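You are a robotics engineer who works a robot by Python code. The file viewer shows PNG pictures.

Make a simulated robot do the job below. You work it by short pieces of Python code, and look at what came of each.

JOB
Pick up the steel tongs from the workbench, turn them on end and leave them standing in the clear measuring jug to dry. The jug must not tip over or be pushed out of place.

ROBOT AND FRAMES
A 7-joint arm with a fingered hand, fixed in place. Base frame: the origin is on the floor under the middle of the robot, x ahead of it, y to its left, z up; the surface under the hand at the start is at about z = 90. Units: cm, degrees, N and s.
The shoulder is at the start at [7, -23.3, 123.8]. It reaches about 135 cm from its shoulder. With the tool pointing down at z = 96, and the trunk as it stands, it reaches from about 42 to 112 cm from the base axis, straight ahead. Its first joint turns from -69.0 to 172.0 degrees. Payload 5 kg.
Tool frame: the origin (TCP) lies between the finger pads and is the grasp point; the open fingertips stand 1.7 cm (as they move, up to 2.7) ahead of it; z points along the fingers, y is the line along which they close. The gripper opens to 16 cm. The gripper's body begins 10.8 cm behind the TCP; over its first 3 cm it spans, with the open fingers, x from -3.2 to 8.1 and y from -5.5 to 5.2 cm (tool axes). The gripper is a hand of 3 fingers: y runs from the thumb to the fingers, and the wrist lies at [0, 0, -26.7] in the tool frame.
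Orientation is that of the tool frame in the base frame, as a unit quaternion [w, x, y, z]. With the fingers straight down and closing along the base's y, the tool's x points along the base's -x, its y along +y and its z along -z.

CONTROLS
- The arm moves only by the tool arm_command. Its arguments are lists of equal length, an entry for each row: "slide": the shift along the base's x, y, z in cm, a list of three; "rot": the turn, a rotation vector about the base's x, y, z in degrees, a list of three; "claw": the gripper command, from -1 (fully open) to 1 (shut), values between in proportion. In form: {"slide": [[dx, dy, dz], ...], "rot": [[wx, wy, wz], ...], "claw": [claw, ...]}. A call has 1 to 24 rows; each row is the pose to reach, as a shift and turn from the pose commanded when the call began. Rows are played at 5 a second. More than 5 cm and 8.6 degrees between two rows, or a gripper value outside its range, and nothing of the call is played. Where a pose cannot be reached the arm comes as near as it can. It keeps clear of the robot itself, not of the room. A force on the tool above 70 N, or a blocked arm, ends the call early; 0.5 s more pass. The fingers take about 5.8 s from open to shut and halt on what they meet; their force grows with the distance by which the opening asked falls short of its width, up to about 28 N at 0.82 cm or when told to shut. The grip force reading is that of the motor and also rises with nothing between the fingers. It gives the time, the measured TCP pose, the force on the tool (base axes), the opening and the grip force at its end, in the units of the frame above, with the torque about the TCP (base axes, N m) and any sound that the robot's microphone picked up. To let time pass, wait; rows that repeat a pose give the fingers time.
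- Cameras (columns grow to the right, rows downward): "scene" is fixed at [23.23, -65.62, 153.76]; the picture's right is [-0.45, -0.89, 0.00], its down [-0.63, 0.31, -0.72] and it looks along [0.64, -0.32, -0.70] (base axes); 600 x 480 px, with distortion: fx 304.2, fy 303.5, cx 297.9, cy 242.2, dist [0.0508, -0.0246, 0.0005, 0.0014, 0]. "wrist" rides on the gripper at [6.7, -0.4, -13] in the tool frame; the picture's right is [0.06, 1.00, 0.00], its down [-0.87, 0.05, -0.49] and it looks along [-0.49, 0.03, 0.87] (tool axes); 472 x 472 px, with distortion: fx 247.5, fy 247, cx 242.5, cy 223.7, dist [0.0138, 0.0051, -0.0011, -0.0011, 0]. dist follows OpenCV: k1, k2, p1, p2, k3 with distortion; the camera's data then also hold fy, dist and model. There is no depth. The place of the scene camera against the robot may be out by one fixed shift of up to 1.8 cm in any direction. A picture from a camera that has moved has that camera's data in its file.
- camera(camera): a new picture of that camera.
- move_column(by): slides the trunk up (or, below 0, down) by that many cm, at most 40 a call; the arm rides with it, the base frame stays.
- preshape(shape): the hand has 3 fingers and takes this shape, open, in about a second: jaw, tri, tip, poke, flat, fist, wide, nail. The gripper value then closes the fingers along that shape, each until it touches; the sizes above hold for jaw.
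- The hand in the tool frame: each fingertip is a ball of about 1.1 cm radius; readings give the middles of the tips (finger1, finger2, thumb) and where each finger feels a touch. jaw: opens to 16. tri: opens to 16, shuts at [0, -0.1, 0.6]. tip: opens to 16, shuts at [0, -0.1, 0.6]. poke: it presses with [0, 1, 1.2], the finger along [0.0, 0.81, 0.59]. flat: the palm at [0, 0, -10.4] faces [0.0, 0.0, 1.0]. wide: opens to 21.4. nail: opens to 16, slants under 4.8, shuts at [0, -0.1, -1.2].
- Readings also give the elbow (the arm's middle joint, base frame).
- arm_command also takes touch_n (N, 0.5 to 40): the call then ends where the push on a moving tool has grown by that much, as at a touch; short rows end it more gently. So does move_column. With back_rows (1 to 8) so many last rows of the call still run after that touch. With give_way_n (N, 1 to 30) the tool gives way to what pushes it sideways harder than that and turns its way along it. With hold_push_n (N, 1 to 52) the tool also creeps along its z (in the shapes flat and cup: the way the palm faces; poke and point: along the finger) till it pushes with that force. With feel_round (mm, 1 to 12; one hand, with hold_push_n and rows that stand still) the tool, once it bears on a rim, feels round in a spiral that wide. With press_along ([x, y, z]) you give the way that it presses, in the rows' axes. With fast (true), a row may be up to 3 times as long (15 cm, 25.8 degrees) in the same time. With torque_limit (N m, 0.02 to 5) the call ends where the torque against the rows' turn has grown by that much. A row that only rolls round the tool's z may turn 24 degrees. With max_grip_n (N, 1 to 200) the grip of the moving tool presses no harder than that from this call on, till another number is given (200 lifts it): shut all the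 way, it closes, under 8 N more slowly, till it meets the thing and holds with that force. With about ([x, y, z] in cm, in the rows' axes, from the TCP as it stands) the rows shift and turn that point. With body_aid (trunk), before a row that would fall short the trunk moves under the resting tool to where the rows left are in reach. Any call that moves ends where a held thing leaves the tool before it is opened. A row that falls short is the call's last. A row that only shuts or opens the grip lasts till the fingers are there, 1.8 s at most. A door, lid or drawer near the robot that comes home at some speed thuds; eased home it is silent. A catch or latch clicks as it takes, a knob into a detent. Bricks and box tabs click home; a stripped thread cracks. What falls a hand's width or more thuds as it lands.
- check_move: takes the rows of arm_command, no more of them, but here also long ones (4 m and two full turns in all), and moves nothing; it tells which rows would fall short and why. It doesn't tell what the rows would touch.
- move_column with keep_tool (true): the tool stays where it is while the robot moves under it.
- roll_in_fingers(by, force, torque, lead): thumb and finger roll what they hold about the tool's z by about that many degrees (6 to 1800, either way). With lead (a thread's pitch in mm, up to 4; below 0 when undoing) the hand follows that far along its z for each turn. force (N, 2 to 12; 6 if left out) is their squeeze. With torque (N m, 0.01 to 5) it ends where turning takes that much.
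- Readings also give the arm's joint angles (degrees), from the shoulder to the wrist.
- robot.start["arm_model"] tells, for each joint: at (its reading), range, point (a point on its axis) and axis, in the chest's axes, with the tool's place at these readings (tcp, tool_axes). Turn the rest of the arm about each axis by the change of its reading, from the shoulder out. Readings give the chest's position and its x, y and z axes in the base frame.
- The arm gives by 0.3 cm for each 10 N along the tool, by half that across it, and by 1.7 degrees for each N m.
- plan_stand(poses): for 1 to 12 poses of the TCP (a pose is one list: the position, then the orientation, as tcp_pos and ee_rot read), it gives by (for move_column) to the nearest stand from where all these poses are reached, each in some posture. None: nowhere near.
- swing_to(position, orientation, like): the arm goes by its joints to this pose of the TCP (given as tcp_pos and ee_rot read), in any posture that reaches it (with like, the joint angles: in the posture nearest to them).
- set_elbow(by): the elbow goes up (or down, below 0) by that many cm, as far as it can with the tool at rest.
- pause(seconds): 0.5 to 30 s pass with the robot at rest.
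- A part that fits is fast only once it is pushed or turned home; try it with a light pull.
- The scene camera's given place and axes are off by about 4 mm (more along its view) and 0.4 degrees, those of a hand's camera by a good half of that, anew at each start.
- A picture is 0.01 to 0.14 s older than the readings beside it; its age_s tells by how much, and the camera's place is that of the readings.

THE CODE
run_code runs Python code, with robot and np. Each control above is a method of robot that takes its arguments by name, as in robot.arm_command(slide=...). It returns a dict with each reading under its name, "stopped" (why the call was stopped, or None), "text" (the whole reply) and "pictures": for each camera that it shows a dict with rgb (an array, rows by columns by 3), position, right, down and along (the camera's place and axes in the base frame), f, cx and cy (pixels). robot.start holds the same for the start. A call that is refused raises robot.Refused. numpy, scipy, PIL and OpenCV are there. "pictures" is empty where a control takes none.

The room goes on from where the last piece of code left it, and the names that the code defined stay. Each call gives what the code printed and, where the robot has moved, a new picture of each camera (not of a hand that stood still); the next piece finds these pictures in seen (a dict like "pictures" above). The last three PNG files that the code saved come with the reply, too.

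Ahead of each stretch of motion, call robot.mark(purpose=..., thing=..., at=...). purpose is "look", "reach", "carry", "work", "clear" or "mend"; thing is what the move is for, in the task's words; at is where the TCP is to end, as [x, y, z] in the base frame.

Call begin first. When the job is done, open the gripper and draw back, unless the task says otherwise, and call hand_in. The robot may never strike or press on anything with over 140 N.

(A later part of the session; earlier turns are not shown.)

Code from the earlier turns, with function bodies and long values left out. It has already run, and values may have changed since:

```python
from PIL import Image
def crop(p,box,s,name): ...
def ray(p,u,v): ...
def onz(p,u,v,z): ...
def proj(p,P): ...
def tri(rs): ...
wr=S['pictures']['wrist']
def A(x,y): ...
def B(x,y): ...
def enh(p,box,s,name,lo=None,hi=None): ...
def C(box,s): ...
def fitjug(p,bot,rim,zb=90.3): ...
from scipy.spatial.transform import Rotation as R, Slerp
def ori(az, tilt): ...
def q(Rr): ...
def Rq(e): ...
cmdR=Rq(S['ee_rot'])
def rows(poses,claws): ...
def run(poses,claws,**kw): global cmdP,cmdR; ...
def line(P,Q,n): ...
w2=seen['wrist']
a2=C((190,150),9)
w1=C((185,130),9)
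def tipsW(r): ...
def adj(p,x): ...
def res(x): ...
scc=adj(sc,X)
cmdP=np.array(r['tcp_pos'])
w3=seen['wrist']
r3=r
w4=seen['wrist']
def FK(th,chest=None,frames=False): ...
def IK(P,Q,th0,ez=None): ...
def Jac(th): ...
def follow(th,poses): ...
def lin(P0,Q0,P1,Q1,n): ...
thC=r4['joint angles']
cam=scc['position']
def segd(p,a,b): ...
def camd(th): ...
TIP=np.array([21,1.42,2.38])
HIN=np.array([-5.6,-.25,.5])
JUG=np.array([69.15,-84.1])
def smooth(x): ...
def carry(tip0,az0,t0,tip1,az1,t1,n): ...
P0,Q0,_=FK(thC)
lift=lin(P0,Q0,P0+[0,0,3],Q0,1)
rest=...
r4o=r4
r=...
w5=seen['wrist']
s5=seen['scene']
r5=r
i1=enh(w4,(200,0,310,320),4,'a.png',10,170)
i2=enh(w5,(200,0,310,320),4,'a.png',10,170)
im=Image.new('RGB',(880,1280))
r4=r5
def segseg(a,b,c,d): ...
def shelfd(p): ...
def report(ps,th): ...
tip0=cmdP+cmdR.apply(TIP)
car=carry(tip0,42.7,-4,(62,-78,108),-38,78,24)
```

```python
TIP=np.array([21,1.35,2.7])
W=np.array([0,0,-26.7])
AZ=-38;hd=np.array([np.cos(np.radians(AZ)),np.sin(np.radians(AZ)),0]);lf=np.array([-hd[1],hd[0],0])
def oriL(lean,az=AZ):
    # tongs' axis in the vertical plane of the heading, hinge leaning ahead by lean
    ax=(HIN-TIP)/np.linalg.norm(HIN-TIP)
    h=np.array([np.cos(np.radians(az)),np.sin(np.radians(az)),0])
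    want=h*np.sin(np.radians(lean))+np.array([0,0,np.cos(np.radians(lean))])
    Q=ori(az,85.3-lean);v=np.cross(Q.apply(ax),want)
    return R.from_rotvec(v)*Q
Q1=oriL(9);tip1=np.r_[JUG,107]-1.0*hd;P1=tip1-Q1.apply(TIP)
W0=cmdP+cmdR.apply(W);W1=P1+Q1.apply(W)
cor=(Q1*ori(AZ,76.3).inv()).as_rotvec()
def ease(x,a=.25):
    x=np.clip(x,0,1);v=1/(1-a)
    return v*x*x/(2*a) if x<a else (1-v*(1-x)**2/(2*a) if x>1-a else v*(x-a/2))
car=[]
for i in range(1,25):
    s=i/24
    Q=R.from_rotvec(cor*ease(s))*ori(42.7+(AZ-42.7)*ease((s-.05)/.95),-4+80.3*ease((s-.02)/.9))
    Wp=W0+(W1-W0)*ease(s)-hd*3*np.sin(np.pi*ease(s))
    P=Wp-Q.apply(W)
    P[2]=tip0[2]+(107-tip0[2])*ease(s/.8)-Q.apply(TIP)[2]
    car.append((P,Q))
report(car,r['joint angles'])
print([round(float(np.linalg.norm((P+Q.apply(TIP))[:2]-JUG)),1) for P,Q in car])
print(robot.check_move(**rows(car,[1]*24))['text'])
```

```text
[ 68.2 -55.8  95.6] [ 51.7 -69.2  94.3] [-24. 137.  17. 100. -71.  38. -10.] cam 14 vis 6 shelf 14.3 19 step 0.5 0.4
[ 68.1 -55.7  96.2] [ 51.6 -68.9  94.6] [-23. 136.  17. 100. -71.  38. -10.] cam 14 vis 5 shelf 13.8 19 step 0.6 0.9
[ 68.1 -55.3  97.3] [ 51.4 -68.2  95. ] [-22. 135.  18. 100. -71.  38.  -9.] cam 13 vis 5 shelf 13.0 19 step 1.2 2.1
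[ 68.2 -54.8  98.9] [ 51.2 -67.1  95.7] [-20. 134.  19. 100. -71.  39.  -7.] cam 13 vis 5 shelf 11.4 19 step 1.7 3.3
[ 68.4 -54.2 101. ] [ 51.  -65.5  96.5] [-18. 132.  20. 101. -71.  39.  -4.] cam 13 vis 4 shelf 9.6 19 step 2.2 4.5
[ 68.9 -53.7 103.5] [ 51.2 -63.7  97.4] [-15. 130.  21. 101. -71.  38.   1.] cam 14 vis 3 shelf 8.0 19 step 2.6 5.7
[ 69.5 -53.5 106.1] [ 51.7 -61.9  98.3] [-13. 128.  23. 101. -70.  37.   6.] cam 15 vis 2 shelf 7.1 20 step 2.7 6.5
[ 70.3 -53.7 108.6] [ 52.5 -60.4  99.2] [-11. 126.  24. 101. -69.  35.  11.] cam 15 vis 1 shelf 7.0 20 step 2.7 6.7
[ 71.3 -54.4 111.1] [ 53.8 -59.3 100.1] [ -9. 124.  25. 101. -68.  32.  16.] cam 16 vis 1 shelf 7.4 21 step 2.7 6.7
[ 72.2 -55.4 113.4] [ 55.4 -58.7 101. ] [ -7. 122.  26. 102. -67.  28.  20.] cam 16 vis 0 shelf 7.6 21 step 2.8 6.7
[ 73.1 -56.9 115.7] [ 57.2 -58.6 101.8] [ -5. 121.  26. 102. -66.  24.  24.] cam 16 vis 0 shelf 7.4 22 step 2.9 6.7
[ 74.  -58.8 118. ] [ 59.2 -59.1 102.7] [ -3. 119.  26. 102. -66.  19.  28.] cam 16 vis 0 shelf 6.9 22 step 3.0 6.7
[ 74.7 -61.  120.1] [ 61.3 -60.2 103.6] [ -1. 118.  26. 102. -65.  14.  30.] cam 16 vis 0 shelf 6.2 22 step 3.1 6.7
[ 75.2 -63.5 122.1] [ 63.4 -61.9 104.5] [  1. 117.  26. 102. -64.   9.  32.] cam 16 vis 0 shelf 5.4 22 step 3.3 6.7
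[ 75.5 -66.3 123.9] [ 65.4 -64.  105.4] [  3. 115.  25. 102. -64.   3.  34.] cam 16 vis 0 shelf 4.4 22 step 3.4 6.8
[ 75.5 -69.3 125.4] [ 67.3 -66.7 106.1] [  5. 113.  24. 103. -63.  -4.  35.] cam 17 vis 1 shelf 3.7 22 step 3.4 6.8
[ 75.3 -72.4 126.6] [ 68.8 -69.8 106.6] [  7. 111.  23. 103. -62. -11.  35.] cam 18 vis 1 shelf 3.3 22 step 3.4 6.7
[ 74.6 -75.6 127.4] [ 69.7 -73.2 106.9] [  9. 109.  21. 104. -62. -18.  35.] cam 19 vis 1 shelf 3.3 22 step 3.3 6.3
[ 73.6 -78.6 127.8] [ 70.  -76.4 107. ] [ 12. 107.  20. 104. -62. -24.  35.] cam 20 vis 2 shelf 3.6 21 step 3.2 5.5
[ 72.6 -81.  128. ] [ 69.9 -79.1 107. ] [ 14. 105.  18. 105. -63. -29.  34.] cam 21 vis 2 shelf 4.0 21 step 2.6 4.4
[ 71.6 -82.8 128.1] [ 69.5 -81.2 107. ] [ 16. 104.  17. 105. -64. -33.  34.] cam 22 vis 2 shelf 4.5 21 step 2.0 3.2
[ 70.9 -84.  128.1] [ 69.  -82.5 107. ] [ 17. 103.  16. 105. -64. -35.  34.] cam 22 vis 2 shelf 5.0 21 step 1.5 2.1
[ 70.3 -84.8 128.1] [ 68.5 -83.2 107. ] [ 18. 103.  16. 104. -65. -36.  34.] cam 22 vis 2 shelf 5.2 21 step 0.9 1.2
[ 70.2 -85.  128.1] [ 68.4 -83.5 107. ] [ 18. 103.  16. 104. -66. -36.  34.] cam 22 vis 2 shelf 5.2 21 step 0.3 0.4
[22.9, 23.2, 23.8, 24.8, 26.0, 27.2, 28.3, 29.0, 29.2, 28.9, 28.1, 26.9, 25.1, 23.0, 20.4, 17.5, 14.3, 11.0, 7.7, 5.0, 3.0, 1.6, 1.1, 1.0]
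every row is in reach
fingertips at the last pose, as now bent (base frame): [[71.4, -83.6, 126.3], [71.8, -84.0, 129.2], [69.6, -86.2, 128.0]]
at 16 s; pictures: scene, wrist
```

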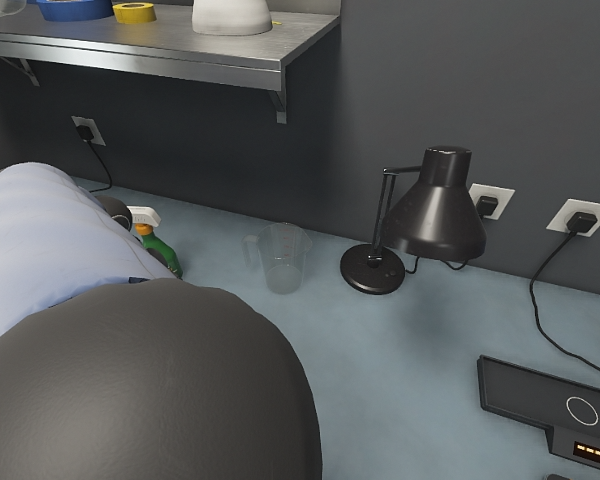

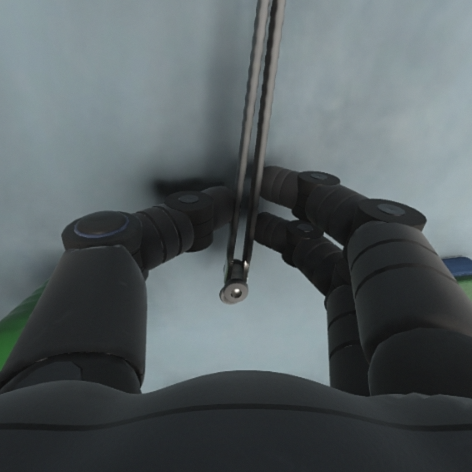

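```python
e=C((240,0),7)
def onpl(p,uv,n,c):
    o,d=ray(p,*uv);n=np.array(n,float);return o+d*(c-o@n)/(d@n)
pb=[onpl(scc,e(*u),(1,-1,0),182.5) for u in((260,862),(325,865))];print(pb,[p[0]+p[1] for p in pb])
cb=np.mean([p[0]+p[1] for p in pb])
for u in((283,780),(222,635)):
    p=onpl(scc,e(*u),(1,1,0),cb);print(p,(183-p[0]+p[1])/2**.5)
enh(s5,(0,30,90,100),10,'a.png',10,160)
car=[]
for i in range(1,25):
    s=i/24;k=ease(s)
    Q=R.from_rotvec(cor*k)*ori(42.7+(AZ-42.7)*ease((s-.03)/.9,.22),-4+80.3*ease((s-.02)/.8,.22))
    Wp=W0+(W1-W0)*k-hd*6.5*np.sin(np.pi*k**1.9)
    P=Wp-Q.apply(W)
    P[2]=tip0[2]+(107-tip0[2])*ease(s/.85)-Q.apply(TIP)[2]
    car.append((P,Q))
report(car,r['joint angles'])
print([round(float(np.linalg.norm((P+Q.apply(TIP))[:2]-JUG)),1) for P,Q in car])
for P,Q in car[13:]:
    p=P+Q.apply([-7.5,-.4,.4]);print(round(p[0]+p[1],1),round((183-p[0]+p[1])/2**.5,1),round(p[2],1))
```

```text
[array([ 89.77, -92.73, 121.73]), array([ 88.1 , -94.4 , 121.97])] [np.float64(-2.9620935005889493), np.float64(-6.304329493285408)]
[ 88.54 -93.18 124.82] 0.9068188122396333
[ 85.48 -90.11 130.61] 5.2425835136869186
[ 68.2 -55.8  95.6] [ 51.8 -69.2  94.3] [-24. 137.  17. 100. -71.  38. -10.] cam 14 vis 6 shelf 14.3 19 step 0.6 0.4
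[ 68.4 -55.6  96.3] [ 51.8 -68.7  94.5] [-23. 136.  18. 100. -71.  38. -10.] cam 14 vis 5 shelf 13.7 19 step 0.7 1.5
[ 68.7 -55.2  97.6] [ 51.8 -67.7  94.9] [-22. 135.  18.  99. -71.  38.  -8.] cam 14 vis 5 shelf 12.5 18 step 1.5 3.1
[ 69.4 -54.5  99.5] [ 52.1 -66.1  95.5] [-20. 133.  20.  99. -71.  39.  -4.] cam 14 vis 4 shelf 10.5 18 step 2.1 4.7
[ 70.4 -53.9 102. ] [ 52.7 -64.   96.3] [-18. 131.  22.  99. -70.  38.   0.] cam 14 vis 3 shelf 8.4 18 step 2.8 6.2
[ 71.4 -53.6 104.7] [ 53.5 -61.9  97.1] [-16. 129.  23.  99. -69.  37.   6.] cam 15 vis 2 shelf 6.7 18 step 2.9 7.0
[ 72.3 -53.6 107.3] [ 54.4 -60.2  97.9] [-14. 127.  25. 100. -68.  34.  11.] cam 16 vis 1 shelf 6.1 19 step 2.8 7.0
[ 73.1 -54.  109.8] [ 55.7 -58.8  98.8] [-11. 124.  26. 101. -67.  31.  17.] cam 16 vis 1 shelf 6.6 20 step 2.7 7.0
[ 73.9 -54.8 112.3] [ 57.1 -57.9  99.6] [ -9. 122.  27. 102. -66.  27.  22.] cam 17 vis 0 shelf 7.3 21 step 2.7 7.1
[ 74.4 -55.9 114.6] [ 58.7 -57.5 100.4] [ -7. 120.  28. 103. -65.  22.  26.] cam 17 vis 0 shelf 7.9 22 step 2.7 7.1
[ 74.8 -57.3 116.9] [ 60.4 -57.5 101.3] [ -4. 118.  28. 104. -64.  17.  30.] cam 17 vis 0 shelf 8.2 23 step 2.7 7.1
[ 74.9 -59.1 119. ] [ 62.1 -58.2 102.1] [ -1. 117.  28. 105. -64.  11.  33.] cam 17 vis 0 shelf 8.3 24 step 2.8 7.1
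[ 74.8 -61.2 120.9] [ 63.7 -59.5 102.9] [  1. 115.  27. 107. -64.   5.  36.] cam 18 vis 1 shelf 8.1 25 step 2.9 7.1
[ 74.5 -63.6 122.8] [ 65.3 -61.3 103.8] [  4. 113.  26. 108. -64.  -2.  38.] cam 18 vis 1 shelf 7.7 25 step 3.0 7.1
[ 74.  -66.3 124.4] [ 66.8 -63.8 104.6] [  7. 110.  25. 109. -65.  -9.  39.] cam 18 vis 2 shelf 7.1 26 step 3.2 7.1
[ 73.4 -69.2 125.8] [ 68.1 -66.9 105.4] [ 10. 108.  24. 110. -65. -17.  39.] cam 19 vis 3 shelf 6.5 26 step 3.4 7.0
[ 72.5 -72.4 126.8] [ 68.7 -70.3 106.1] [ 12. 106.  22. 111. -66. -23.  39.] cam 20 vis 3 shelf 6.1 26 step 3.5 6.2
[ 71.5 -75.8 127.5] [ 68.9 -74.  106.5] [ 14. 104.  21. 110. -67. -29.  38.] cam 20 vis 4 shelf 5.7 25 step 3.5 5.4
[ 70.8 -78.8 127.9] [ 68.7 -77.2 106.8] [ 16. 103.  20. 109. -67. -33.  37.] cam 21 vis 3 shelf 5.2 24 step 3.2 4.1
[ 70.3 -81.3 128.1] [ 68.4 -79.7 107. ] [ 16. 103.  19. 107. -68. -35.  36.] cam 21 vis 3 shelf 4.9 23 step 2.5 2.8
[ 70.  -83.1 128.1] [ 68.2 -81.6 107. ] [ 16. 102.  19. 106. -68. -36.  36.] cam 21 vis 3 shelf 5.1 22 step 1.9 1.8
[ 70.  -84.3 128.1] [ 68.2 -82.7 107. ] [ 16. 102.  19. 105. -67. -37.  35.] cam 22 vis 2 shelf 5.2 21 step 1.2 0.8
[ 70.1 -84.8 128.1] [ 68.3 -83.3 107. ] [ 16. 102.  19. 104. -67. -37.  34.] cam 22 vis 2 shelf 5.2 21 step 0.6 0.1
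[ 70.2 -85.  128.1] [ 68.4 -83.5 107. ] [ 16. 102.  19. 104. -67. -37.  34.] cam 22 vis 2 shelf 5.2 21 step 0.2 0.0
[22.9, 23.2, 23.9, 24.8, 26.0, 27.1, 28.1, 28.6, 28.8, 28.6, 28.0, 26.8, 25.2, 23.1, 20.4, 17.2, 13.8, 10.1, 6.9, 4.4, 2.7, 1.7, 1.2, 1.0]
14.4 28.0 128.8
10.4 26.8 130.8
6.0 25.5 132.6
1.4 24.3 133.8
-3.3 22.9 134.6
-7.4 21.4 135.1
-10.5 20.1 135.3
-12.7 19.0 135.3
-13.9 18.2 135.3
-14.3 17.7 135.3
-14.4 17.5 135.3
at 16 s; pictures: a.png
```

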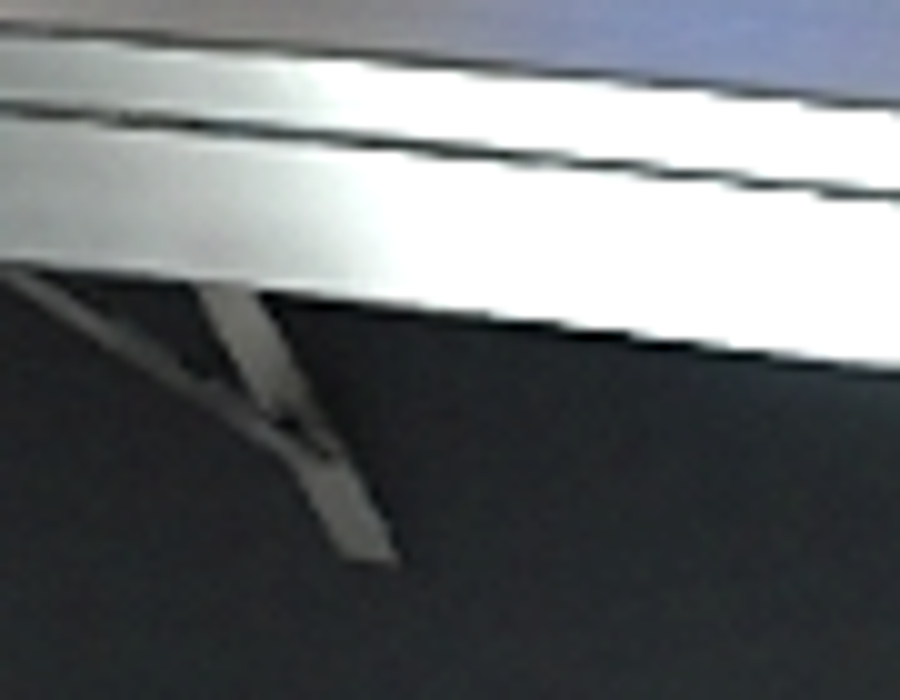

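```python
robot.mark(purpose='carry',thing='steel tongs',at=[72.9,-87.0,110.9])
r=run(car,[1]*24)
```

```text
clock: 17.6
tcp_pos: [72.16, -53.76, 106.53]
ee_rot: [0.152, -0.215, 0.964, 0.029]
ft_force: [-0.7, 0.2, 0.1]
wrist_torque: [-0.02, 0.0, 0.03]
width: 0.0
grip_force: 1.3
shape: jaw
fingertips: [[1.51, 0.98, 0.57], [-1.45, 0.96, 0.54], [0.02, -1.07, 0.34]]
joint angles: [-13.8, 127.8, 24.4, 100.6, -67.4, 34.6, 11.4]
elbow: [19.29, -66.95, 137.72]
joints allow a turn about the tool's z of: [160.0, -190.0]
trunk travel left (down, up): [-43.0, 51.0]
chest position: [0.2, -0.54, 104.04]
chest axes: [[1.0, 0.0005, -0.0022], [-0.0005, 1.0, 0.0058], [0.0022, -0.0058, 1.0]]
stopped in row 7: the held thing left the tool; the commanded pose is now the measured one
at 18 s; pictures: scene, wrist
```

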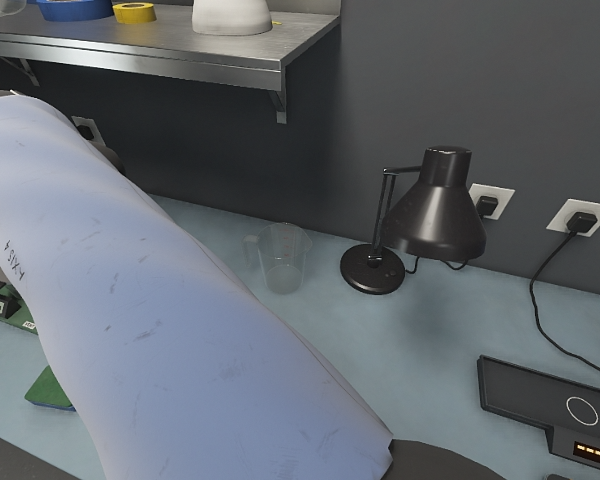

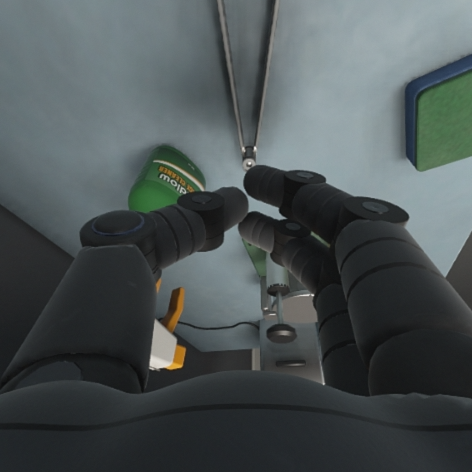

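```python
w6=seen['wrist'];s6=seen['scene'];r6=r
b3=C((210,240),12)
for n,p2,p3 in (('armstartR',(493,625),(513,238)),('armstartL',(362,620),(260,232)),('capedgeL',(345,785),(222,575)),('capedgeR',(490,785),(505,570)),('capfront',(418,715),(365,452)),('barrel',(425,652),(385,178))):
    print(n,tri([ray(w2,*a2(*p2)),ray(w3,*b3(*p3))]))
print(tipsW(r3),tipsW(r4o))
enh(w6,(200,0,300,190),6,'a.png',10,170)
enh(w3,(180,0,330,310),4,'b.png',10,170)
enh(w6,(228,130,272,180),20,'c.png',10,170)
```

```text
armstartR (array([ 70.19, -52.85,  91.58]), [np.float64(0.009631277678929866), np.float64(0.009631277678948722)])
armstartL (array([ 71.13, -53.88,  91.65]), [np.float64(0.009496415408322878), np.float64(0.009496415408341865)])
capedgeL (array([ 72.17, -53.04,  92.92]), [np.float64(0.022454086831920763), np.float64(0.022454086831902708)])
capedgeR (array([ 71.14, -51.96,  92.82]), [np.float64(0.0029417731128938774), np.float64(0.002941773112877772)])
capfront (array([ 71.15, -53.01,  92.77]), [np.float64(0.01386355737631435), np.float64(0.013863557376327962)])
barrel (array([ 71.49, -52.56,  89.21]), [np.float64(0.03960191923624729), np.float64(0.0396019192362627)])
[[ 64.77 -54.47  91.39]
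 [ 66.85 -52.38  91.33]
 [ 70.48 -58.39  91.49]] [[ 66.1  -55.64  91.55]
 [ 68.39 -53.71  91.45]
 [ 69.29 -56.95  91.76]]
at 18 s; pictures: a.png, b.png, c.png
```

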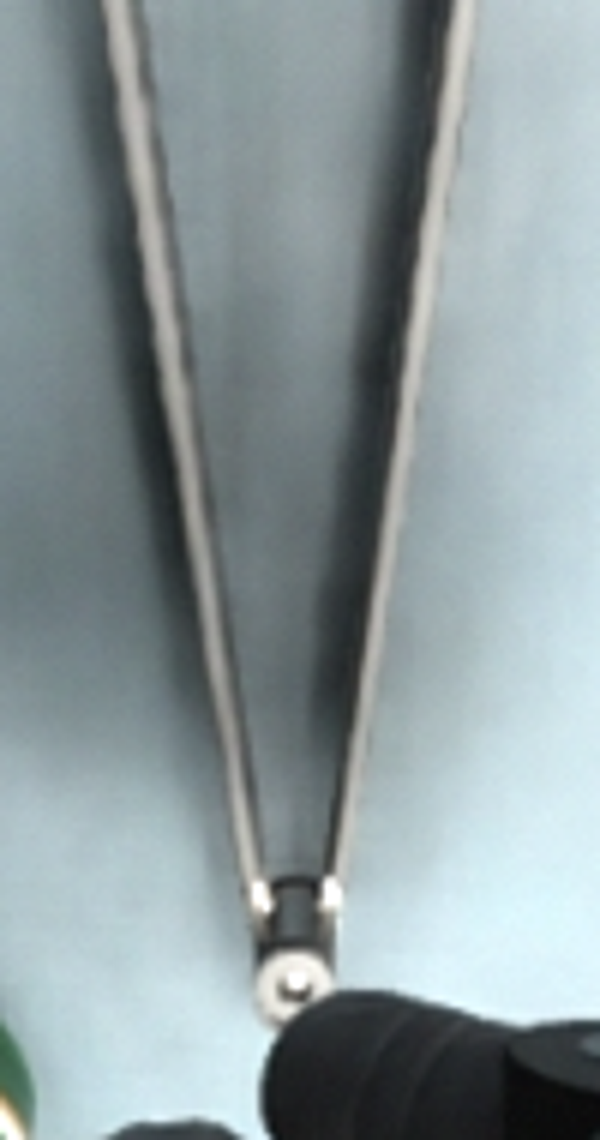

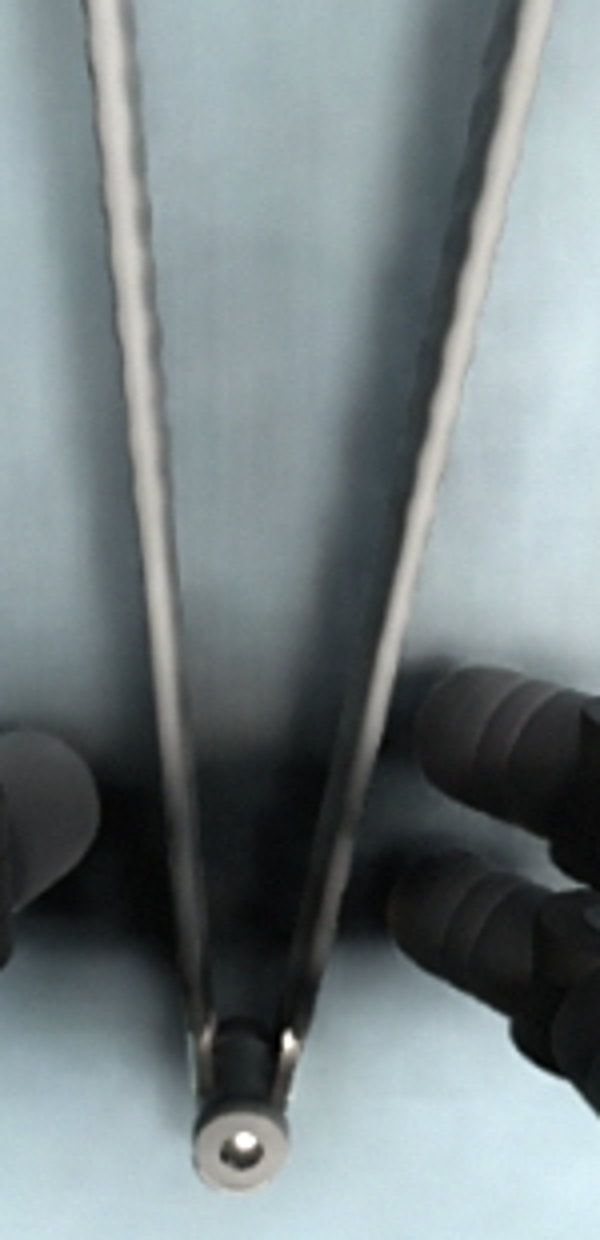

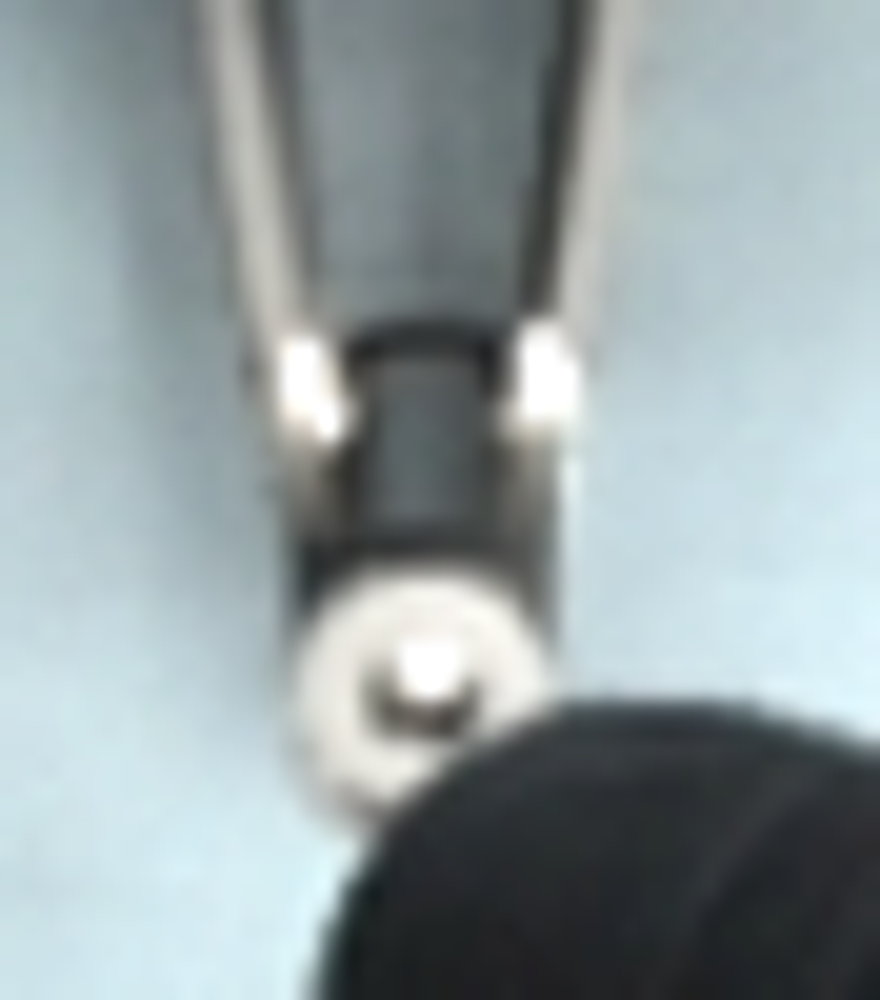

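```python
a6=C((200,0),6);c6=C((228,130),20)
rv6=onz(w6,*c6(422,695),92.8);print('rivet now',rv6,'before',onz(w2,*a2(418,790),92.8),onz(w3,*b3(365,578),92.8))
def azi(d): return np.degrees(np.arctan2(d[1],d[0]))
for z in (91.8,92.3):
    L0,L1,R0,R1=[onz(w6,*a6(*u),z) for u in((250,860),(118,0),(342,860),(462,0))]
    print(L1,R1,azi(L0-L1),azi(R0-R1),azi((L0+R0)/2-(L1+R1)/2),(L0+R0)/2)
    a3=C((180,0),4)
    L0,L1,R0,R1=[onz(w3,*a3(*u),z) for u in((186,900),(104,0),(330,900),(537,0))]
    print(L1,R1,azi(L0-L1),azi(R0-R1),azi((L0+R0)/2-(L1+R1)/2),(L0+R0)/2)
for P,Q in car[:8]: print(P+Q.apply(HIN),P+Q.apply(TIP),azi(Q.apply(HIN-TIP)))
print('spray',onz(w6,165,145,90))
```

```text
rivet now [ 77.2  -50.62  92.8 ] before [ 71.71 -52.43  92.8 ] [ 71.73 -52.43  92.8 ]
[ 66.32 -59.28  91.8 ] [ 64.26 -55.5   91.8 ] 36.17276594411348 23.367947834556436 29.79192048287846 [ 75.37 -51.62  91.8 ]
[ 62.62 -63.94  91.8 ] [ 59.3  -60.78  91.8 ] 49.22721024010356 36.421937734264205 42.77663360342791 [ 68.73 -55.17  91.8 ]
[ 66.25 -59.26  92.3 ] [ 64.24 -55.56  92.3 ] 36.1727659441135 23.367947834556425 29.791920482878442 [ 75.13 -51.75  92.3 ]
[ 62.69 -63.8   92.3 ] [ 59.49 -60.75  92.3 ] 49.227210240103574 36.421937734264205 42.776633603427925 [ 68.57 -55.35  92.3 ]
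[ 72.48 -52.26  94.7 ] [ 51.77 -69.17  94.28] 39.23207020744376
[ 72.68 -52.1   95.52] [ 51.75 -68.72  94.53] 38.45169436904978
[ 73.19 -51.76  97.09] [ 51.81 -67.67  94.94] 36.66302414109662
[ 74.03 -51.33  99.39] [ 52.06 -66.07  95.51] 33.85960341267794
[ 75.23 -50.98 102.38] [ 52.69 -64.01  96.25] 30.034387735650647
[ 76.39 -51.09 105.55] [ 53.47 -61.95  97.09] 25.336485137580105
[ 77.38 -51.62 108.66] [ 54.44 -60.21  97.92] 20.52775612161165
[ 78.22 -52.5  111.69] [ 55.69 -58.84  98.76] 15.72095669315601
spray [ 81.45 -59.8   90.  ]
at 18 s; pictures: none, as the robot has not moved
```

```python
u6=np.array([np.cos(np.radians(29.8)),np.sin(np.radians(29.8)),0])
G=rv6-7.3*u6;print(G)
robot.mark(purpose='mend',thing='steel tongs',at=[float(G[0]),float(G[1]),91.85])
n=16;Qg=ori(29.8,-2);sl=Slerp([0,1],R.concatenate([cmdR,Qg]));ps=[];cl=[]
for i in range(1,n+1):
    s=i/n;k=float(smooth(s/.75))
    ps.append((np.r_[cmdP[:2]+(G[:2]-cmdP[:2])*k,cmdP[2]+(92.3-cmdP[2])*smooth(s)],sl(k)));cl.append(1-.64*min(1,s/.6))
r=run(ps,cl)
```

```text
[ 70.87 -54.24  92.8 ]
clock: 21.2
tcp_pos: [70.89, -54.13, 92.46]
ee_rot: [-0.017, -0.256, 0.967, -0.005]
ft_force: [0.8, -0.5, -0.6]
wrist_torque: [0.01, -0.01, 0.04]
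width: 5.07
grip_force: 0.0
shape: jaw
fingertips: [[1.51, 3.59, 0.67], [-1.53, 3.61, 0.64], [0.03, -3.83, 0.47]]
joint angles: [-27.7, 136.2, 20.0, 99.8, -68.2, 36.0, 6.4]
elbow: [29.39, -61.35, 139.48]
joints allow a turn about the tool's z of: [170.0, -180.0]
trunk travel left (down, up): [-43.0, 51.0]
chest position: [0.36, -0.54, 104.12]
chest axes: [[1.0, 0.0, -0.0036], [0.0, 1.0, 0.0051], [0.0036, -0.0051, 1.0]]
at 21 s; pictures: scene, wrist
```

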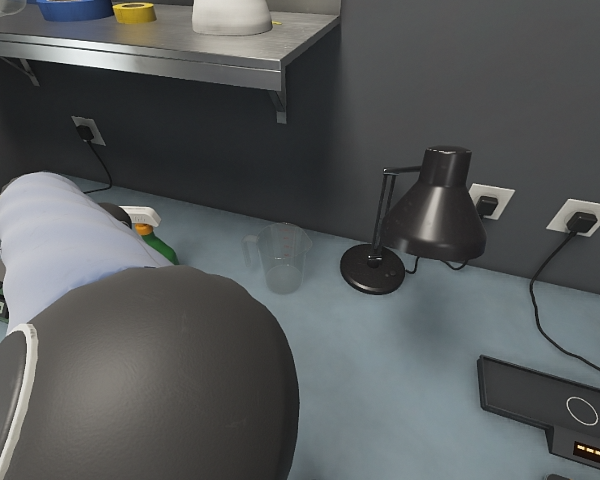

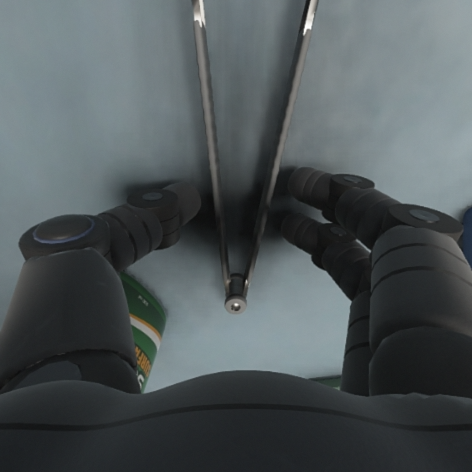

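```python
w7=seen['wrist'];r7=r
P=cmdP.copy()
r=run([(P+[0,0,-.3],cmdR),(P+[0,0,-.55],cmdR),(P+[0,0,-.66],cmdR),(P+[0,0,-.66],cmdR),(P+[0,0,-.66],cmdR)],[.42,.49,.56,1,1])
print(tipsW(r))
```

```text
clock: 22.9
tcp_pos: [70.98, -54.18, 91.68]
ee_rot: [-0.016, -0.255, 0.967, -0.005]
ft_force: [-0.8, 0.3, 0.1]
mean force: [0.17, 0.34, 0.18]
wrist_torque: [0.0, -0.02, -0.02]
width: 2.04
grip_force: 28.0
shape: jaw
fingertips: [[1.54, 1.69, 0.43], [-1.57, 1.62, 0.39], [-0.01, -1.35, 0.16]]
touch: [[1.49, 0.75, 0.31], [-1.55, 0.84, 0.29], [0.0, -0.49, 0.16]]
joint angles: [-28.0, 135.8, 20.0, 100.1, -67.8, 35.5, 6.7]
elbow: [29.47, -61.32, 138.62]
joints allow a turn about the tool's z of: [170.0, -180.0]
trunk travel left (down, up): [-43.0, 51.0]
chest position: [0.37, -0.55, 104.12]
chest axes: [[1.0, 0.0, -0.0037], [0.0, 1.0, 0.0052], [0.0037, -0.0052, 1.0]]
[[ 68.8  -53.48  91.3 ]
 [ 71.54 -52.    91.24]
 [ 71.65 -55.35  91.52]]
at 23 s; pictures: scene, wrist
```

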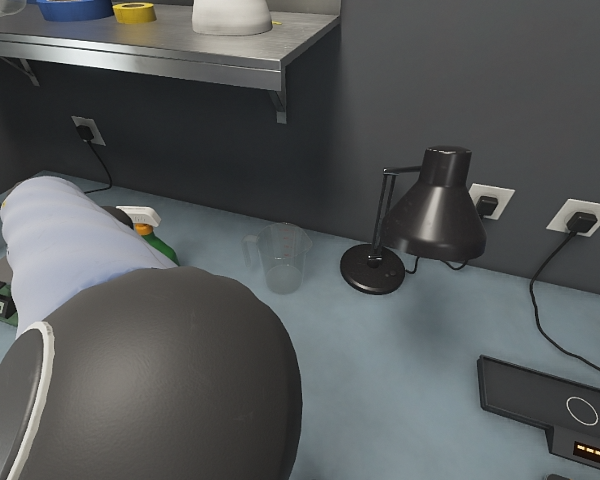

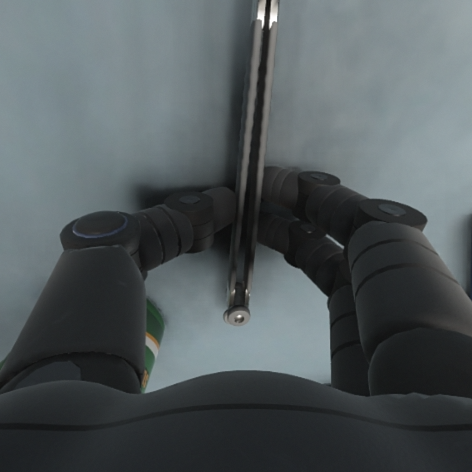

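```python
w8=seen['wrist'];r8=r;r4=r
enh(w8,(200,0,310,340),4,'a.png',10,170)
T=np.array(r['tcp_pos']);Q8=Rq(r['ee_rot'])
rv=onz(w8,238.7,317.5,92.8);top=onz(w8,266,5,92.2)
print(Q8.inv().apply(rv-T),Q8.inv().apply(top-T))
L=np.linalg.norm((onz(wr,*w1(120,245),91.3)+onz(wr,*w1(322,65),91.3))[:2]/2-[71.72,-52.43]);print('rivet to tips',L)
d=top-rv;d[2]=0;d/=np.linalg.norm(d)
tipW=rv+d*(L+.2);tipW[2]=91.35;hinW=rv.copy();hinW[2]=91.45
TIP=Q8.inv().apply(tipW-T)+[0,-.1,0];HIN=Q8.inv().apply(hinW-T)+[0,-.15,0];print(TIP,HIN,tipW)
```

```text
[-7.24  0.19 -1.36] [ 9.41  0.3  -0.21]
rivet to tips 25.928575269355004
[18.83  0.27  0.96] [-7.28  0.05 -0.01] [ 54.4  -63.16  91.35]
at 23 s; pictures: a.png
```

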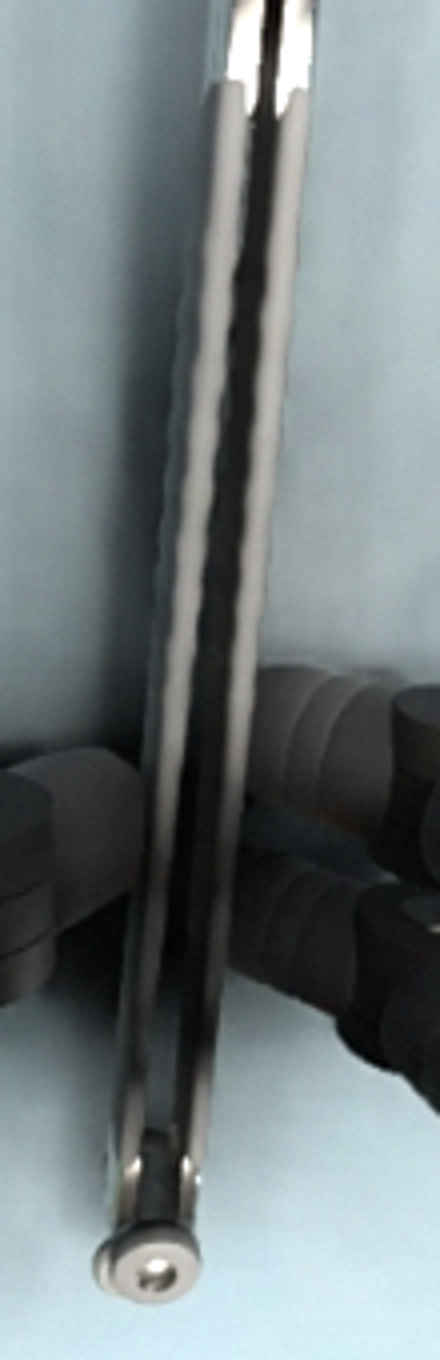

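```python
def oriL(lean,az=AZ):
    ax=(HIN-TIP)/np.linalg.norm(HIN-TIP)
    h=np.array([np.cos(np.radians(az)),np.sin(np.radians(az)),0])
    want=h*np.sin(np.radians(lean))+np.array([0,0,np.cos(np.radians(lean))])
    Q=ori(az,87.9-lean);v=np.cross(Q.apply(ax),want)
    return R.from_rotvec(v)*Q
tip0=cmdP+cmdR.apply(TIP);tipM=np.array([62,-73,96.])
up=[]
for i in range(1,25):
    s=i/24;k=ease(s)
    Q=ori(29.8+(-18-29.8)*ease((s-.2)/.8,.35),-2+76*k)
    xy=tip0[:2]+(tipM[:2]-tip0[:2])*ease((s-.2)/.8,.35)
    z=tip0[2]+.5*smooth(s/.2)+(tipM[2]-tip0[2]-.5)*smooth((s-.6)/.4)
    up.append((np.r_[xy,z]-Q.apply(TIP),Q))
Q1=oriL(9);tip1=np.r_[JUG,107]-0.8*hd
def rise(P0,Q0,n=18):
    t0=P0+Q0.apply(TIP);sl=Slerp([0,1],R.concatenate([Q0,Q1]));o=[]
    for i in range(1,n+1):
        s=i/n;Q=sl(float(smooth(s)))
        o.append((np.r_[t0[:2]+(tip1[:2]-t0[:2])*smooth((s-.3)/.7),t0[2]+(tip1[2]-t0[2])*smooth(s/.65)]-Q.apply(TIP),Q))
    return o
rs=rise(*up[-1])
report(up+rs,r['joint angles'])
print([(round(float(np.linalg.norm((P+Q.apply(TIP))[:2]-JUG)),1),round(float((P+Q.apply(TIP))[2]),1)) for P,Q in rs])
```

```text
[ 70.9 -54.2  91.8] [ 54.4 -63.4  91.4] [-28. 135.  20. 100. -67.  35.   6.] cam 16 vis 3 shelf 17.9 20 step 0.2 0.4
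[ 70.9 -54.2  92.3] [ 54.4 -63.4  91.5] [-27. 135.  20. 100. -67.  35.   6.] cam 16 vis 3 shelf 17.4 20 step 0.5 1.1
[ 70.8 -54.3  93. ] [ 54.4 -63.4  91.7] [-26. 134.  20. 100. -67.  35.   6.] cam 16 vis 3 shelf 16.6 20 step 0.7 1.8
[ 70.8 -54.3  94. ] [ 54.4 -63.4  91.8] [-24. 132.  20. 101. -66.  34.   6.] cam 16 vis 2 shelf 15.7 20 step 0.9 2.5
[ 70.6 -54.4  95. ] [ 54.4 -63.4  91.8] [-22. 130.  20. 102. -66.  33.   7.] cam 16 vis 2 shelf 14.7 19 step 1.1 3.2
[ 70.5 -54.7  96.3] [ 54.4 -63.5  91.8] [-19. 127.  20. 103. -65.  32.   7.] cam 17 vis 1 shelf 13.7 19 step 1.3 3.9
[ 70.5 -55.3  97.6] [ 54.6 -63.7  91.8] [-16. 124.  20. 104. -64.  31.   8.] cam 19 vis 0 shelf 12.7 19 step 1.5 4.3
[ 70.6 -56.3  98.9] [ 54.8 -64.   91.8] [-13. 121.  19. 105. -64.  29.   8.] cam 21 vis 1 shelf 11.9 19 step 1.6 4.5
[ 70.6 -57.5 100.2] [ 55.2 -64.4  91.8] [ -9. 117.  19. 105. -64.  27.   9.] cam 23 vis 1 shelf 11.3 18 step 1.8 4.7
[ 70.8 -59.1 101.4] [ 55.6 -64.9  91.8] [ -6. 114.  18. 105. -64.  24.  10.] cam 25 vis 2 shelf 10.9 18 step 2.0 5.0
[ 70.9 -60.8 102.6] [ 56.1 -65.6  91.8] [ -1. 110.  17. 106. -65.  21.  12.] cam 26 vis 3 shelf 10.8 18 step 2.1 5.3
[ 71.  -62.8 103.7] [ 56.7 -66.3  91.8] [  3. 107.  16. 106. -66.  17.  13.] cam 28 vis 3 shelf 10.9 19 step 2.2 5.6
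[ 70.9 -64.7 104.7] [ 57.3 -67.1  91.8] [  9. 102.  14. 107. -68.  12.  14.] cam 29 vis 4 shelf 11.5 19 step 2.2 5.7
[ 70.6 -66.5 105.7] [ 57.9 -67.9  91.8] [ 17.  97.  12. 107. -72.   6.  15.] cam 30 vis 4 shelf 12.4 20 step 2.1 5.7
[ 70.3 -68.2 106.7] [ 58.6 -68.7  91.9] [ 26.  87.  13. 108. -81.  -3.  14.] cam 31 vis 5 shelf 13.9 21 step 2.0 5.7
[ 69.8 -69.7 107.7] [ 59.2 -69.4  92.1] [ 29.  78.  20. 109. -90. -12.  15.] cam 30 vis 5 shelf 15.8 22 step 2.0 5.7
[ 69.2 -71.1 108.9] [ 59.8 -70.2  92.6] [ 27.  75.  27. 111. -91. -17.  16.] cam 30 vis 4 shelf 17.3 24 step 1.9 5.7
[ 68.4 -72.3 110.1] [ 60.4 -70.9  93.2] [ 25.  72.  32. 113. -92. -22.  17.] cam 30 vis 2 shelf 18.4 26 step 1.8 5.6
[ 67.7 -73.2 111.3] [ 60.9 -71.6  93.8] [ 24.  70.  35. 115. -92. -27.  18.] cam 30 vis 1 shelf 19.2 27 step 1.6 5.0
[ 67.1 -73.7 112.3] [ 61.3 -72.1  94.4] [ 23.  68.  37. 117. -92. -30.  18.] cam 30 vis 1 shelf 19.5 29 step 1.3 4.1
[ 66.6 -74.1 113.1] [ 61.6 -72.5  95. ] [ 23.  67.  39. 118. -91. -33.  19.] cam 30 vis 1 shelf 19.6 30 step 1.1 3.2
[ 66.3 -74.4 113.8] [ 61.8 -72.8  95.5] [ 23.  67.  40. 119. -91. -35.  19.] cam 30 vis 2 shelf 19.5 30 step 0.8 2.3
[ 66.  -74.5 114.2] [ 62.  -72.9  95.9] [ 23.  66.  40. 119. -91. -36.  19.] cam 30 vis 2 shelf 19.4 31 step 0.5 1.4
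[ 66.  -74.6 114.4] [ 62. -73.  96.] [ 23.  66.  40. 120. -91. -36.  19.] cam 30 vis 2 shelf 19.3 31 step 0.2 0.5
[ 66.  -74.6 114.6] [ 62.  -73.   96.2] [ 23.  67.  40. 120. -91. -36.  19.] cam 29 vis 2 shelf 19.1 31 step 0.2 0.2
[ 65.9 -74.6 115.2] [ 62.  -73.   96.9] [ 23.  68.  39. 119. -90. -36.  20.] cam 29 vis 2 shelf 18.6 31 step 0.6 0.5
[ 65.8 -74.6 116.2] [ 62.  -73.   97.8] [ 24.  69.  38. 119. -90. -36.  22.] cam 28 vis 2 shelf 17.8 30 step 1.0 0.8
[ 65.7 -74.6 117.4] [ 62. -73.  99.] [ 24.  71.  37. 119. -90. -37.  24.] cam 27 vis 3 shelf 16.7 30 step 1.2 1.1
[ 65.6 -74.7 118.7] [ 62.  -73.  100.3] [ 25.  73.  35. 119. -90. -37.  26.] cam 25 vis 3 shelf 15.5 30 step 1.4 1.3
[ 65.5 -74.8 120.2] [ 62.  -73.1 101.7] [ 26.  76.  33. 119. -89. -37.  28.] cam 24 vis 4 shelf 14.2 30 step 1.4 1.4
[ 65.6 -75.2 121.6] [ 62.3 -73.5 103.1] [ 26.  79.  31. 118. -87. -37.  30.] cam 23 vis 4 shelf 12.9 29 step 1.5 1.6
[ 65.9 -75.9 122.9] [ 62.7 -74.2 104.4] [ 27.  82.  28. 117. -85. -38.  31.] cam 22 vis 4 shelf 11.6 29 step 1.5 1.7
[ 66.3 -76.8 124. ] [ 63.3 -75.1 105.5] [ 27.  84.  26. 116. -83. -38.  32.] cam 22 vis 4 shelf 10.4 28 step 1.5 1.7
[ 66.8 -78.  124.9] [ 64.  -76.2 106.4] [ 26.  87.  24. 115. -81. -39.  33.] cam 22 vis 3 shelf 9.4 27 step 1.5 1.7
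[ 67.4 -79.2 125.5] [ 64.7 -77.4 106.9] [ 25.  89.  23. 113. -78. -39.  33.] cam 22 vis 3 shelf 8.8 26 step 1.5 1.7
[ 68.1 -80.4 125.6] [ 65.5 -78.7 107. ] [ 25.  90.  22. 112. -76. -40.  32.] cam 23 vis 3 shelf 8.7 25 step 1.4 1.6
[ 68.7 -81.7 125.6] [ 66.3 -79.9 107. ] [ 24.  91.  21. 111. -74. -41.  32.] cam 23 vis 3 shelf 8.5 24 step 1.4 1.4
[ 69.3 -82.8 125.6] [ 67.  -81.1 107. ] [ 23.  92.  20. 109. -71. -42.  31.] cam 24 vis 3 shelf 8.2 23 step 1.3 1.3
[ 69.8 -83.8 125.6] [ 67.6 -82.1 107. ] [ 22.  92.  19. 108. -70. -43.  31.] cam 25 vis 3 shelf 8.1 22 step 1.1 1.1
[ 70.2 -84.6 125.7] [ 68.1 -82.9 107. ] [ 21.  93.  19. 107. -68. -43.  31.] cam 25 vis 3 shelf 8.1 21 step 0.9 0.8
[ 70.5 -85.2 125.7] [ 68.4 -83.4 107. ] [ 20.  94.  19. 107. -67. -43.  31.] cam 26 vis 2 shelf 7.9 21 step 0.6 0.5
[ 70.6 -85.4 125.7] [ 68.5 -83.6 107. ] [ 20.  94.  18. 107. -67. -43.  31.] cam 26 vis 2 shelf 7.9 21 step 0.2 0.2
[(13.2, 96.2), (13.2, 96.9), (13.2, 97.8), (13.2, 99.0), (13.2, 100.3), (13.1, 101.7), (12.7, 103.1), (11.8, 104.4), (10.7, 105.5), (9.4, 106.4), (8.0, 106.9), (6.5, 107.0), (5.1, 107.0), (3.7, 107.0), (2.5, 107.0), (1.6, 107.0), (1.0, 107.0), (0.8, 107.0)]
at 23 s; pictures: none, as the robot has not moved
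```

```python
def mkup(azM,tM,tipM,n=24,s0=.2):
    o=[]
    for i in range(1,n+1):
        s=i/n;k=ease(s);m=ease((s-s0)/(1-s0),.35)
        Q=ori(29.8+(azM-29.8)*m,-2+(tM+2)*k)
        xy=tip0[:2]+(np.array(tipM[:2])-tip0[:2])*m
        z=tip0[2]+.5*smooth(s/.2)+(tipM[2]-tip0[2]-.5)*smooth((s-.55)/.45)
        o.append((np.r_[xy,z]-Q.apply(TIP),Q))
    return o
Q2=oriL(15);P2=np.r_[JUG,90.4]-Q2.apply(TIP)
def trial(azM,tM,tipM,dz=0):
    global r4
    r4=dict(r8);r4['chest position']=list(np.array(r8['chest position'])+[0,0,dz])
    th=r8['joint angles']
    if dz: th=follow(th,lin(cmdP+[0,0,dz],cmdR,cmdP,cmdR,4))[-1]
    u=mkup(azM,tM,tipM);s=rise(*u[-1]);d=lin(*s[-1],P2,Q2,8);b=lin(P2,Q2,P2+Q2.apply([-2,0,-10]),Q2,4)
    ths=np.array(follow(th,u+s+d+b));E=np.array([FK(t)[2][3] for t in ths])
    print(azM,tM,tipM,dz,'cam',round(min(camd(t) for t in ths)),'j5',ths[:,4].min().round(),'elbow',E[23].round(),E[41].round(),E[49].round(),E[-1].round(),'min',E[:,2].min().round())
    r4=r8
for dz in (0,12):
    trial(-18,74,(62,-73,96),dz);trial(29.8,60,(58,-63,93),dz);trial(15,62,(62,-63,93),dz);trial(0,62,(64,-62,93),dz);trial(-20,62,(66,-66,93),dz);trial(25,66,(68,-62,93),dz)
```

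```text
-18 74 (62, -73, 96) 0 cam 16 j5 -92.0 elbow [ 18. -76.  86.] [  9. -79. 110.] [ 15. -77.  90.] [ 13. -78.  95.] min 86.0
29.8 60 (58, -63, 93) 0 cam 16 j5 -88.0 elbow [ 16. -77.  92.] [  9. -79. 110.] [ 13. -78.  92.] [ 12. -79.  96.] min 92.0
15 62 (62, -63, 93) 0 cam 16 j5 -88.0 elbow [ 15. -78.  93.] [  9. -79. 110.] [ 14. -78.  91.] [ 12. -79.  96.] min 91.0
0 62 (64, -62, 93) 0 cam 16 j5 -89.0 elbow [ 12. -79. 100.] [  9. -79. 110.] [ 14. -77.  90.] [ 13. -78.  95.] min 90.0
-20 62 (66, -66, 93) 0 cam 16 j5 -91.0 elbow [  9. -79. 113.] [  8. -79. 111.] [ 16. -77.  89.] [ 14. -78.  94.] min 89.0
25 66 (68, -62, 93) 0 cam 16 j5 -87.0 elbow [ 12. -79.  98.] [  9. -79. 109.] [ 13. -78.  93.] [ 12. -79.  96.] min 93.0
-18 74 (62, -73, 96) 12 cam 10 j5 -86.0 elbow [ 13. -71.  87.] [ 13. -78. 103.] [ 10. -74.  92.] [ 10. -75.  94.] min 87.0
29.8 60 (58, -63, 93) 12 cam 10 j5 -87.0 elbow [ 13. -74.  93.] [ 12. -78. 104.] [ 10. -74.  92.] [ 10. -75.  94.] min 92.0
15 62 (62, -63, 93) 12 cam 10 j5 -79.0 elbow [ 12. -75.  94.] [ 12. -78. 104.] [  9. -75.  93.] [ 10. -75.  95.] min 93.0
0 62 (64, -62, 93) 12 cam 10 j5 -77.0 elbow [ 12. -76.  98.] [ 12. -78. 104.] [ 10. -74.  93.] [ 10. -75.  95.] min 93.0
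-20 62 (66, -66, 93) 12 cam 10 j5 -78.0 elbow [ 12. -78. 106.] [ 13. -78. 103.] [ 11. -74.  91.] [ 11. -75.  93.] min 91.0
25 66 (68, -62, 93) 12 cam 10 j5 -74.0 elbow [ 11. -77.  99.] [ 11. -78. 106.] [  8. -75.  95.] [  8. -76.  96.] min 95.0
at 23 s; pictures: none, as the robot has not moved
```

```python
def mkup(azM,tM,tipM,n=16,s0=.15):
    o=[]
    for i in range(1,n+1):
        s=i/n;k=ease(s,.3);m=ease((s-s0)/(1-s0),.4)
        Q=ori(29.8+(azM-29.8)*m,-2+(tM+2)*k)
        xy=tip0[:2]+(np.array(tipM[:2])-tip0[:2])*m
        z=tip0[2]+.5*smooth(s/.25)+(tipM[2]-tip0[2]-.5)*smooth((s-.4)/.6)
        o.append((np.r_[xy,z]-Q.apply(TIP),Q))
    return o
def rise(P0,Q0,n=22):
    t0=P0+Q0.apply(TIP);sl=Slerp([0,1],R.concatenate([Q0,Q1]));o=[]
    for i in range(1,n+1):
        s=i/n;Q=sl(float(smooth(s/.85)))
        o.append((np.r_[t0[:2]+(tip1[:2]-t0[:2])*smooth((s-.2)/.8),t0[2]+(tip1[2]-t0[2])*smooth(s/.72)]-Q.apply(TIP),Q))
    return o
def trial(azM,tM,tipM,de=0):
    u=mkup(azM,tM,tipM);s=rise(*u[-1]);d=lin(*s[-1],P2,Q2,8);b=lin(P2,Q2,P2+Q2.apply([-2,0,-10]),Q2,4)
    t1=follow(r8['joint angles'],u);th=t1[-1]
    if de:
        e0=FK(th)[2][3,2]
        for e_ in np.linspace(e0,e0+de,5): th,_=IK(*u[-1],np.array(th),e_)
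    ths=np.array(t1+follow(th,s+d+b));E=np.array([FK(t)[2][3] for t in ths])
    print(azM,tM,tipM,de,'cam',round(min(camd(t) for t in ths)),'j5',ths[:,4].min().round(),'j2',ths[:,1].min().round(),'elbow',E[15].round(),E[37].round(),E[45].round(),E[-1].round())
for de in (0,12):
    trial(10,48,(58,-62,94),de);trial(0,50,(60,-62,95),de);trial(15,50,(58,-59,96),de)
```

```text
10 48 (58, -62, 94) 0 cam 16 j5 -90.0 j2 72.0 elbow [  9. -79. 112.] [  9. -79. 110.] [ 15. -77.  90.] [ 13. -78.  95.]
0 50 (60, -62, 95) 0 cam 16 j5 -90.0 j2 71.0 elbow [  8. -78. 116.] [  8. -79. 111.] [ 15. -77.  89.] [ 14. -78.  95.]
15 50 (58, -59, 96) 0 cam 16 j5 -89.0 j2 72.0 elbow [  9. -79. 113.] [  9. -79. 110.] [ 14. -77.  90.] [ 13. -78.  95.]
10 48 (58, -62, 94) 12 cam 16 j5 -71.0 j2 96.0 elbow [  9. -79. 112.] [  1. -74. 127.] [  3. -77. 121.] [ -3. -74. 127.]
0 50 (60, -62, 95) 12 cam 16 j5 -68.0 j2 100.0 elbow [  8. -78. 116.] [  0. -73. 129.] [  3. -76. 123.] [ -3. -73. 128.]
15 50 (58, -59, 96) 12 cam 16 j5 -69.0 j2 97.0 elbow [  9. -79. 113.] [  1. -74. 128.] [  3. -76. 122.] [ -3. -74. 127.]
at 23 s; pictures: none, as the robot has not moved
```

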